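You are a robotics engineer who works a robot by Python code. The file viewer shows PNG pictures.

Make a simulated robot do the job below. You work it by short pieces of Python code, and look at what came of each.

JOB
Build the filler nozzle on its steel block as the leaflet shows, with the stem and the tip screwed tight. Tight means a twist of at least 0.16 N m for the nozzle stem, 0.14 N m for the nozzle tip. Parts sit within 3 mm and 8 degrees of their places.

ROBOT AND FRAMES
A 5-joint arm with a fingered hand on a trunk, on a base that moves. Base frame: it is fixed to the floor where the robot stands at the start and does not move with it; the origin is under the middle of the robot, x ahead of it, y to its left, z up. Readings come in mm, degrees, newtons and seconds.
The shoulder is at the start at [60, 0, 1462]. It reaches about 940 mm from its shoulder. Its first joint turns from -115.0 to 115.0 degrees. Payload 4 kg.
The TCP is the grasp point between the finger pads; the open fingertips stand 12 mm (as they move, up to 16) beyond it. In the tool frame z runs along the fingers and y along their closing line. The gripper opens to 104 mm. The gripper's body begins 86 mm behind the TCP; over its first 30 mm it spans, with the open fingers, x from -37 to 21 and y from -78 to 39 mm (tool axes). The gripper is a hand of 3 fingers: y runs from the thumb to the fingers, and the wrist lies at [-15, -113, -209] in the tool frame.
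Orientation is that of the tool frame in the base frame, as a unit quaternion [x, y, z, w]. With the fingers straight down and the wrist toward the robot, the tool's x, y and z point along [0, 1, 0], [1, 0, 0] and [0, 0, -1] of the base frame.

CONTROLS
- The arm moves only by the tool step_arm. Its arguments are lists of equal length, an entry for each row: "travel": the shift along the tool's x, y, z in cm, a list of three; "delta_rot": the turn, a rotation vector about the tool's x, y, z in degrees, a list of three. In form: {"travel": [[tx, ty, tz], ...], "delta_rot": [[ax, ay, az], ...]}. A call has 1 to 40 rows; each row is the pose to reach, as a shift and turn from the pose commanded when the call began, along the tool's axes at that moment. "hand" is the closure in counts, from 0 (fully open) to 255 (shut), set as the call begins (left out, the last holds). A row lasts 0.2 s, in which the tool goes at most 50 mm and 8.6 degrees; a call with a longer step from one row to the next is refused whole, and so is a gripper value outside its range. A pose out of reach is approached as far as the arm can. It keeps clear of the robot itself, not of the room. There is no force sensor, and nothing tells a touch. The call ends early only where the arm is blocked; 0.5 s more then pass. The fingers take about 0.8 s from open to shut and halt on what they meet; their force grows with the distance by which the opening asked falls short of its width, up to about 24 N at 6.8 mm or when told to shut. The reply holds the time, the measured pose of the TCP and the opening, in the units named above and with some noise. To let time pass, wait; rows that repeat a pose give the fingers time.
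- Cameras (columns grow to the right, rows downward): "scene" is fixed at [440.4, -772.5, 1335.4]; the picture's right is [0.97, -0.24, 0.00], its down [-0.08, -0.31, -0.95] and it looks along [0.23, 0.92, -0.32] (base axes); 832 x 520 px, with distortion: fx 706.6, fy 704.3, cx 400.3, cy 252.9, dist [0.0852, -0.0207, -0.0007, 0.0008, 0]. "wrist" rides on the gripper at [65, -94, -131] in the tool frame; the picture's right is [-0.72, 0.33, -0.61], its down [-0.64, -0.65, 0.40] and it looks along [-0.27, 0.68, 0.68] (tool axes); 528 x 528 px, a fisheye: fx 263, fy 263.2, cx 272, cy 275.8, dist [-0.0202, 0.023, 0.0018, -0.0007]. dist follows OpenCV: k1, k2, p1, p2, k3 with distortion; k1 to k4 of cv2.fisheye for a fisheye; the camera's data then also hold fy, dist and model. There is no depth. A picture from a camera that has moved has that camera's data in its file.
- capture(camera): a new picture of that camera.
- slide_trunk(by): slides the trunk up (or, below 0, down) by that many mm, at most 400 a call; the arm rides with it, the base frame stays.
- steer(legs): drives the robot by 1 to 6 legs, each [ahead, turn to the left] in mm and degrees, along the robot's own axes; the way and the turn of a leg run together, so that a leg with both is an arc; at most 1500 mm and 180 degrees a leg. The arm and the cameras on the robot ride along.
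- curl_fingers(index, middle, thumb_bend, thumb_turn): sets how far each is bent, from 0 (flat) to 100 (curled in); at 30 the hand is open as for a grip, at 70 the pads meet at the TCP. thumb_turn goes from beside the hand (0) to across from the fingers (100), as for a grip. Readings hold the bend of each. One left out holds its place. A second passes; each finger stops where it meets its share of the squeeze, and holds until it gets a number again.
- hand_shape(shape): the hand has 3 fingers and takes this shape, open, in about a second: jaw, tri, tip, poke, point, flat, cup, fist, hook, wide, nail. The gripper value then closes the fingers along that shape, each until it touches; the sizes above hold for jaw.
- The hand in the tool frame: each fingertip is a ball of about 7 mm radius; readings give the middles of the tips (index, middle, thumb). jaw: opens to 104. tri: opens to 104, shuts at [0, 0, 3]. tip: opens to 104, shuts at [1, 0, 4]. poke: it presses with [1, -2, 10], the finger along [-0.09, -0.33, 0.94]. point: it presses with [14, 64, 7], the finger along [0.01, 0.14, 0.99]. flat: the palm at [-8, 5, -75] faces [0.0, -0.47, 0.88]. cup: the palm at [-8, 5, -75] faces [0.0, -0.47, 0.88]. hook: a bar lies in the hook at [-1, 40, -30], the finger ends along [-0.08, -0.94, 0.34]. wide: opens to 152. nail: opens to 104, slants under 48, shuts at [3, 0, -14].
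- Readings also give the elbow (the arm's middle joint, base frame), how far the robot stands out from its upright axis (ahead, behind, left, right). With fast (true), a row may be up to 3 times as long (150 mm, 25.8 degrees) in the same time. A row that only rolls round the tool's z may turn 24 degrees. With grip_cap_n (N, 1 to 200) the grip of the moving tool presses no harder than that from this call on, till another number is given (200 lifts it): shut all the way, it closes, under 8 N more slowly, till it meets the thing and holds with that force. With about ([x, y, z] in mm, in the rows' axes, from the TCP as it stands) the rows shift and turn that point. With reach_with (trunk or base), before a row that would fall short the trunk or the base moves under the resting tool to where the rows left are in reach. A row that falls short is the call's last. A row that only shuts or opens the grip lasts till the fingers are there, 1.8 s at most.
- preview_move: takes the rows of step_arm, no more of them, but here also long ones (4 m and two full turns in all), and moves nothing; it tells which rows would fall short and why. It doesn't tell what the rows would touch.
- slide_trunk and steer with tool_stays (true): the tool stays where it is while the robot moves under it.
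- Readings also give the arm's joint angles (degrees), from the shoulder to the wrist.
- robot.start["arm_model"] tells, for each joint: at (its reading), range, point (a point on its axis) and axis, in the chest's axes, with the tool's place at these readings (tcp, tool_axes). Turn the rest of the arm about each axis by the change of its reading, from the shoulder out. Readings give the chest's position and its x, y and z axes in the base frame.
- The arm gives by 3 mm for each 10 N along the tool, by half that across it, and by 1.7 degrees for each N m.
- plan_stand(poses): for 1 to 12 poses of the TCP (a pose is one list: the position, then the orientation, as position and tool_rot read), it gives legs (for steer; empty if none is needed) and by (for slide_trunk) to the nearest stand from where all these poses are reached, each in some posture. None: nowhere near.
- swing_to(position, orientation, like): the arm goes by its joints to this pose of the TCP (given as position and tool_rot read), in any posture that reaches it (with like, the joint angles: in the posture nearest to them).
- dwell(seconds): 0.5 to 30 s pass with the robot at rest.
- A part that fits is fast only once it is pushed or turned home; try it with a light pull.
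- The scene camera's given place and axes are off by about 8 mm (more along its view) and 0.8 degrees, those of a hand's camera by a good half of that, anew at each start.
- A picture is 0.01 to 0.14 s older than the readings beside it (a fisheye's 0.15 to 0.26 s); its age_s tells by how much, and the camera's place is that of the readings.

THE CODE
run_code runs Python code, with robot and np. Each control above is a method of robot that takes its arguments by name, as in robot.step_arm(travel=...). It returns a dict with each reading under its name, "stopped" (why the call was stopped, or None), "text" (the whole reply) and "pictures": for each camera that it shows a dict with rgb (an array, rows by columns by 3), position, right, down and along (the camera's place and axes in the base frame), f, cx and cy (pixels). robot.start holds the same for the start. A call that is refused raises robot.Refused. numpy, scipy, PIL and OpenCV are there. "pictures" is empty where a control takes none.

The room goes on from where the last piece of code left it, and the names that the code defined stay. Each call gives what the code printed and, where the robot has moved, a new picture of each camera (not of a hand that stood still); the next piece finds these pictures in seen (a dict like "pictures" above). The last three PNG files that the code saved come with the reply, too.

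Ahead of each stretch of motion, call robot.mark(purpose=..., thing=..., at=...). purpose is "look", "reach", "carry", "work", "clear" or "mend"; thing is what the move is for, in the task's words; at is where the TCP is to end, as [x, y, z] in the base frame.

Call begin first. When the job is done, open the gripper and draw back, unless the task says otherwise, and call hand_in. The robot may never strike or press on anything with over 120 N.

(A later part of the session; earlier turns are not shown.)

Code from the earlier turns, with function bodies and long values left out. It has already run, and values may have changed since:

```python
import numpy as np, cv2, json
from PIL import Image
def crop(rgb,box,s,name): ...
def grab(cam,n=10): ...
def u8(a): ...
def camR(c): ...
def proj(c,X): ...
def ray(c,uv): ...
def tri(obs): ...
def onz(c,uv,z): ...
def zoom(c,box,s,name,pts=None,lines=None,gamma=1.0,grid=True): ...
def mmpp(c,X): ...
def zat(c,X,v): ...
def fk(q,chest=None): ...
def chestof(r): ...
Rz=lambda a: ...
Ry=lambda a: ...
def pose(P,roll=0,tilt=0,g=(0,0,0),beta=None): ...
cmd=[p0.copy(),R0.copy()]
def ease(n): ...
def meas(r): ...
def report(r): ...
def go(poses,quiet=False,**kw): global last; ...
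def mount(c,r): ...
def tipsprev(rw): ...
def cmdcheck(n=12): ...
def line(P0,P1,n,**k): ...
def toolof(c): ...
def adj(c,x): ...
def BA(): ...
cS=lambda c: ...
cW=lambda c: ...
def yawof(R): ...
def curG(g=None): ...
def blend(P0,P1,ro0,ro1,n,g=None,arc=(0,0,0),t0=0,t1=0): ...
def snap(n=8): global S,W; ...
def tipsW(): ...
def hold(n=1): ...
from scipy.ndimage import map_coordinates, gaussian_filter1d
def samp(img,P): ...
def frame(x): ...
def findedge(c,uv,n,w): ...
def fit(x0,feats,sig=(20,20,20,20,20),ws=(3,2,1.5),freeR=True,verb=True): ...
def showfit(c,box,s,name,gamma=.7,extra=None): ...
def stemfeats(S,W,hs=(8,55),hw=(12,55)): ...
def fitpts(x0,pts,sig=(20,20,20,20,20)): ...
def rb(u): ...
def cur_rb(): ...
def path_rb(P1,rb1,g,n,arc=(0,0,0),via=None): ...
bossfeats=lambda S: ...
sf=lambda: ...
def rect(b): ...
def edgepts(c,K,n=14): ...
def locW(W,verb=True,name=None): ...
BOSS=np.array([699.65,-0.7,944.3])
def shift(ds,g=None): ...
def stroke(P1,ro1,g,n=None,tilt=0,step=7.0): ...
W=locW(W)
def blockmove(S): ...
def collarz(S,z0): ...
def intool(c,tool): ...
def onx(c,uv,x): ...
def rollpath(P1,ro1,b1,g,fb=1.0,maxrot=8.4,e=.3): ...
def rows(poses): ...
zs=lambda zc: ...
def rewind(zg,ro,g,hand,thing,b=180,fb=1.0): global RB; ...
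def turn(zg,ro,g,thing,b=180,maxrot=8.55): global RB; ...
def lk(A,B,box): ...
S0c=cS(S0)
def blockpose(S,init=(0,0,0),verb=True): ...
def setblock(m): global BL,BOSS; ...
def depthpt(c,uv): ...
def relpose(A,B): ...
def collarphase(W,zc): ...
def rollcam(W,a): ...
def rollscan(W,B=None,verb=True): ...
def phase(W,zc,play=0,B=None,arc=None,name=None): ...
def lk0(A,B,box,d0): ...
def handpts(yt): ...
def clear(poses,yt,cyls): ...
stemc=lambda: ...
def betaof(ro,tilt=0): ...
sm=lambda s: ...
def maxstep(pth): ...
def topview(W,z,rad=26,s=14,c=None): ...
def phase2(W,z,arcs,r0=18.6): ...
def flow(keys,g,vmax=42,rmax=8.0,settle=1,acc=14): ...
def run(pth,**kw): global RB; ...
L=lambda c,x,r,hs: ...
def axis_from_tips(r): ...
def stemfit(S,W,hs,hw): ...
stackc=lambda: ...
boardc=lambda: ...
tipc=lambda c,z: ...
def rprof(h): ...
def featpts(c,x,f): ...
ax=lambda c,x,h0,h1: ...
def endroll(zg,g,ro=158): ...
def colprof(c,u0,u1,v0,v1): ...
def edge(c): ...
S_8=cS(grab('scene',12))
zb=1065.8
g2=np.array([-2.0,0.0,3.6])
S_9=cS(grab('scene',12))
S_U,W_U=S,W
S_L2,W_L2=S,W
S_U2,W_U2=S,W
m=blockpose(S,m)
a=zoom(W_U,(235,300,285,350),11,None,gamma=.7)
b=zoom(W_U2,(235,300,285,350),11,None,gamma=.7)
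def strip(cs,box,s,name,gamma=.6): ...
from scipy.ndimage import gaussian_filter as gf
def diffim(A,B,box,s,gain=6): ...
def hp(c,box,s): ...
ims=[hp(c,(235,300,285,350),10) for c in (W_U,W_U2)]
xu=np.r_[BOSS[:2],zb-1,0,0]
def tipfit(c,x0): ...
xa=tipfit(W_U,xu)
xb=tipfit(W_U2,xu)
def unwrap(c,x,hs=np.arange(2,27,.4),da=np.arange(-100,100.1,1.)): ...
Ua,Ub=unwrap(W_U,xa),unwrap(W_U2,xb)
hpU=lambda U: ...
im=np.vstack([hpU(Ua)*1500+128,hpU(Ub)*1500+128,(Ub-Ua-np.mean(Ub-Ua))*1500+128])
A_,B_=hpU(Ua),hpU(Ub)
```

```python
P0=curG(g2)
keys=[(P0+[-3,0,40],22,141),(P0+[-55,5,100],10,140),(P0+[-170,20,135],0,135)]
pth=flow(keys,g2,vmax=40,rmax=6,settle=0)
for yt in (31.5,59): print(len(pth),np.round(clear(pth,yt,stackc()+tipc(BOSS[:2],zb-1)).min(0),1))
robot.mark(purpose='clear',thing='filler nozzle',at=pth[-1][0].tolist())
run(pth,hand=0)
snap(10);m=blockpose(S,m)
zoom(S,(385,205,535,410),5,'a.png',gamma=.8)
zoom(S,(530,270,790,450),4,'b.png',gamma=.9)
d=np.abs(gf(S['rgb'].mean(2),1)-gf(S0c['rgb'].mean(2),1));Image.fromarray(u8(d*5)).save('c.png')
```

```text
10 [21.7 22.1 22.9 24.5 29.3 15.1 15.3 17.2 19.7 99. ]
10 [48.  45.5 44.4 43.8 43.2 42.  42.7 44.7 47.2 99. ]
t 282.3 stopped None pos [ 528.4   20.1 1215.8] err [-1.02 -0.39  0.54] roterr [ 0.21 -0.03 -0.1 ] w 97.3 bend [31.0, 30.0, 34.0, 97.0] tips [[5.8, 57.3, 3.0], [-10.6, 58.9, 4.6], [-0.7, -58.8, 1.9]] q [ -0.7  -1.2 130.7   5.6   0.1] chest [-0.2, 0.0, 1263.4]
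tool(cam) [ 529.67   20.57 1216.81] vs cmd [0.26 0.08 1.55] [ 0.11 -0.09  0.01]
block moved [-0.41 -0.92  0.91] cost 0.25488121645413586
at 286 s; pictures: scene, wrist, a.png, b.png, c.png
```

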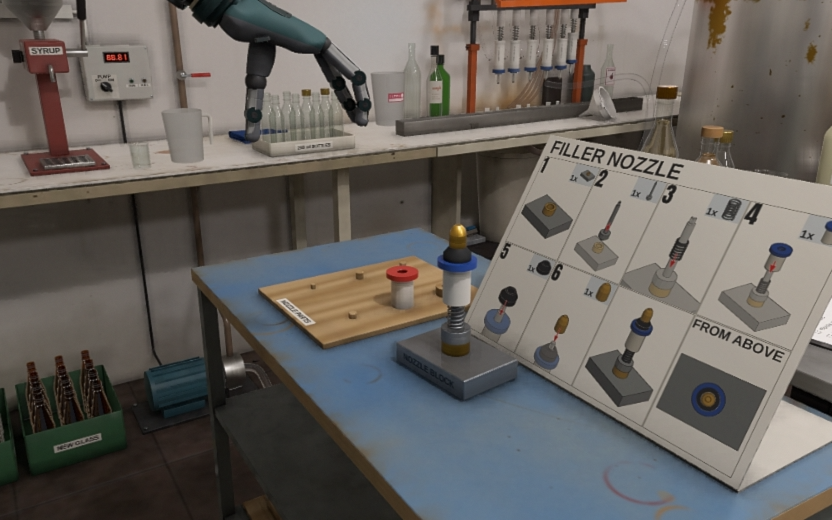

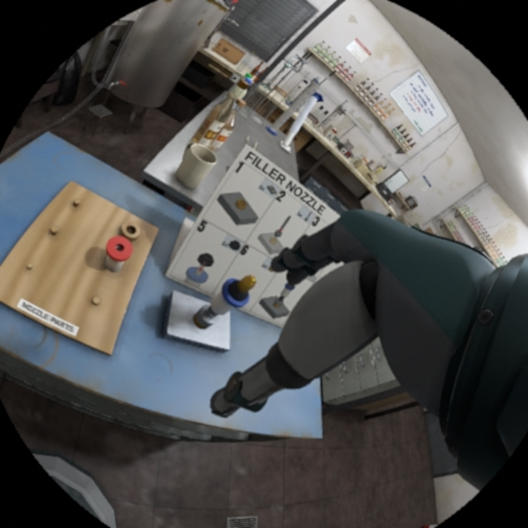

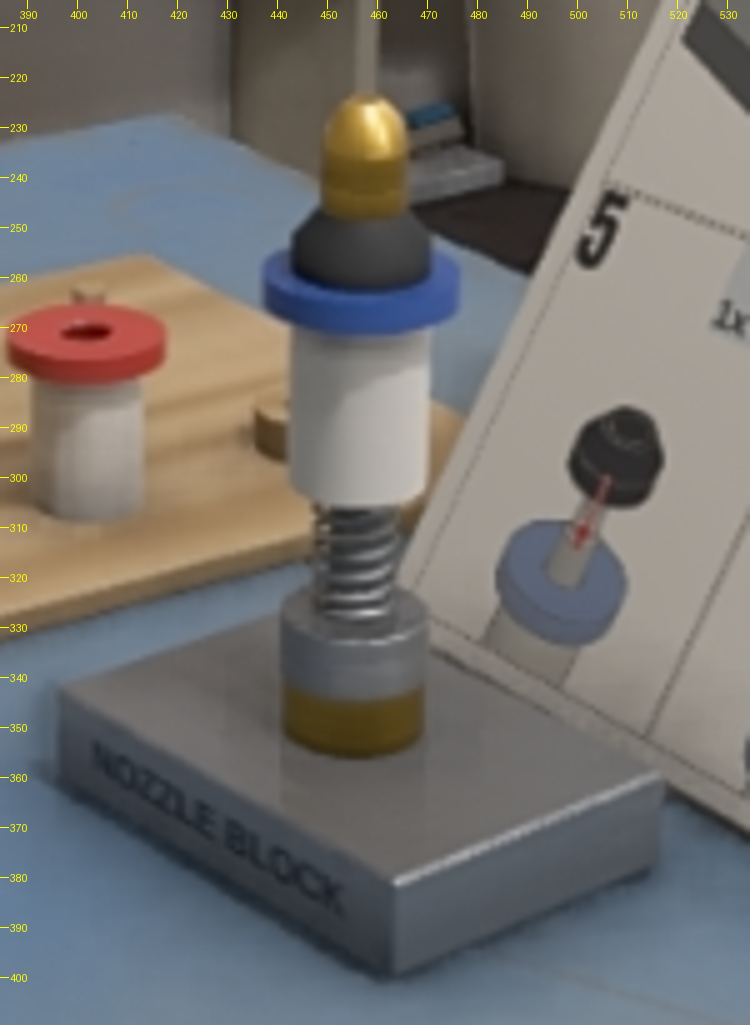

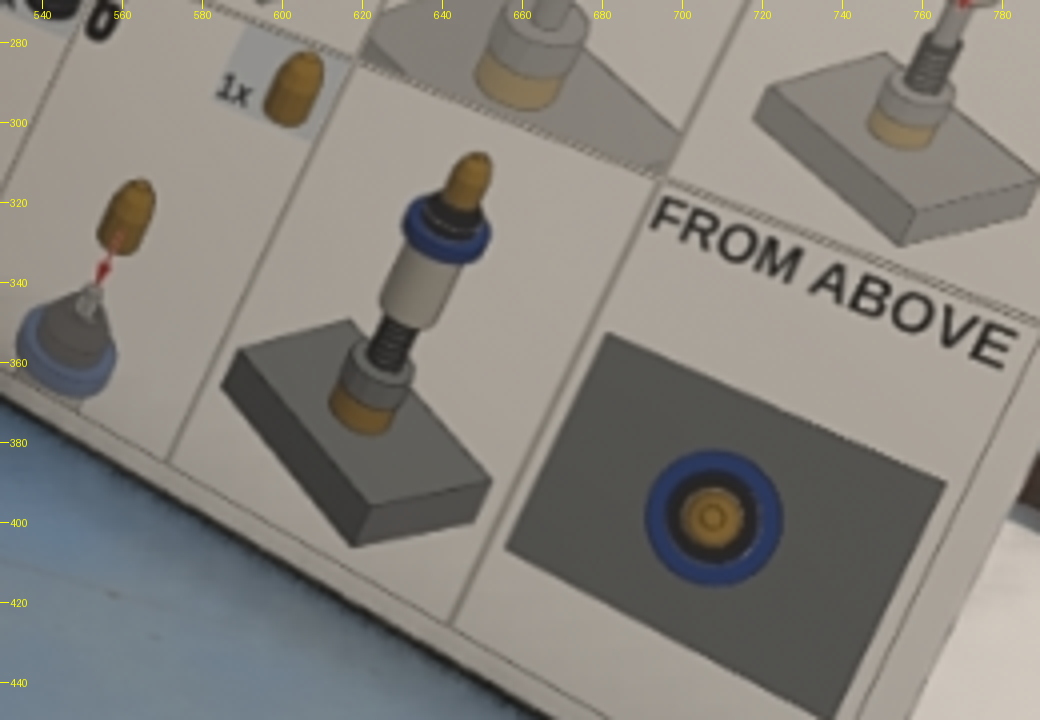

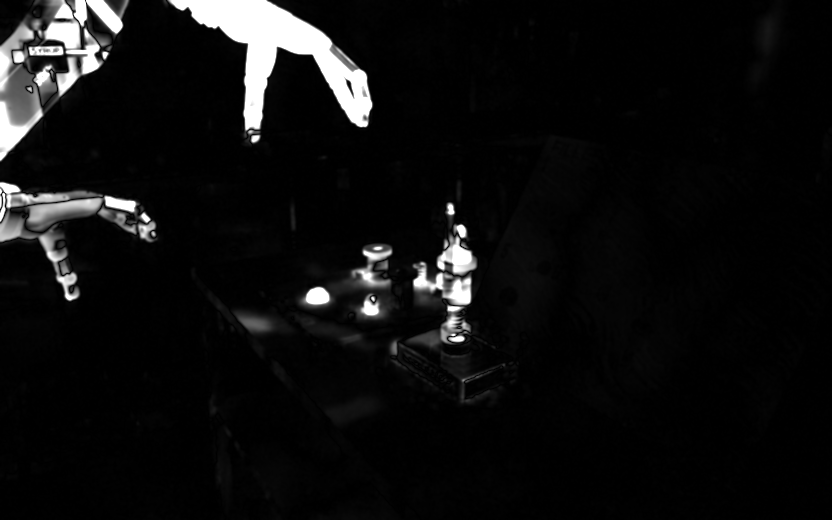

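Request:
hand_in()

```text
Handed in.
```

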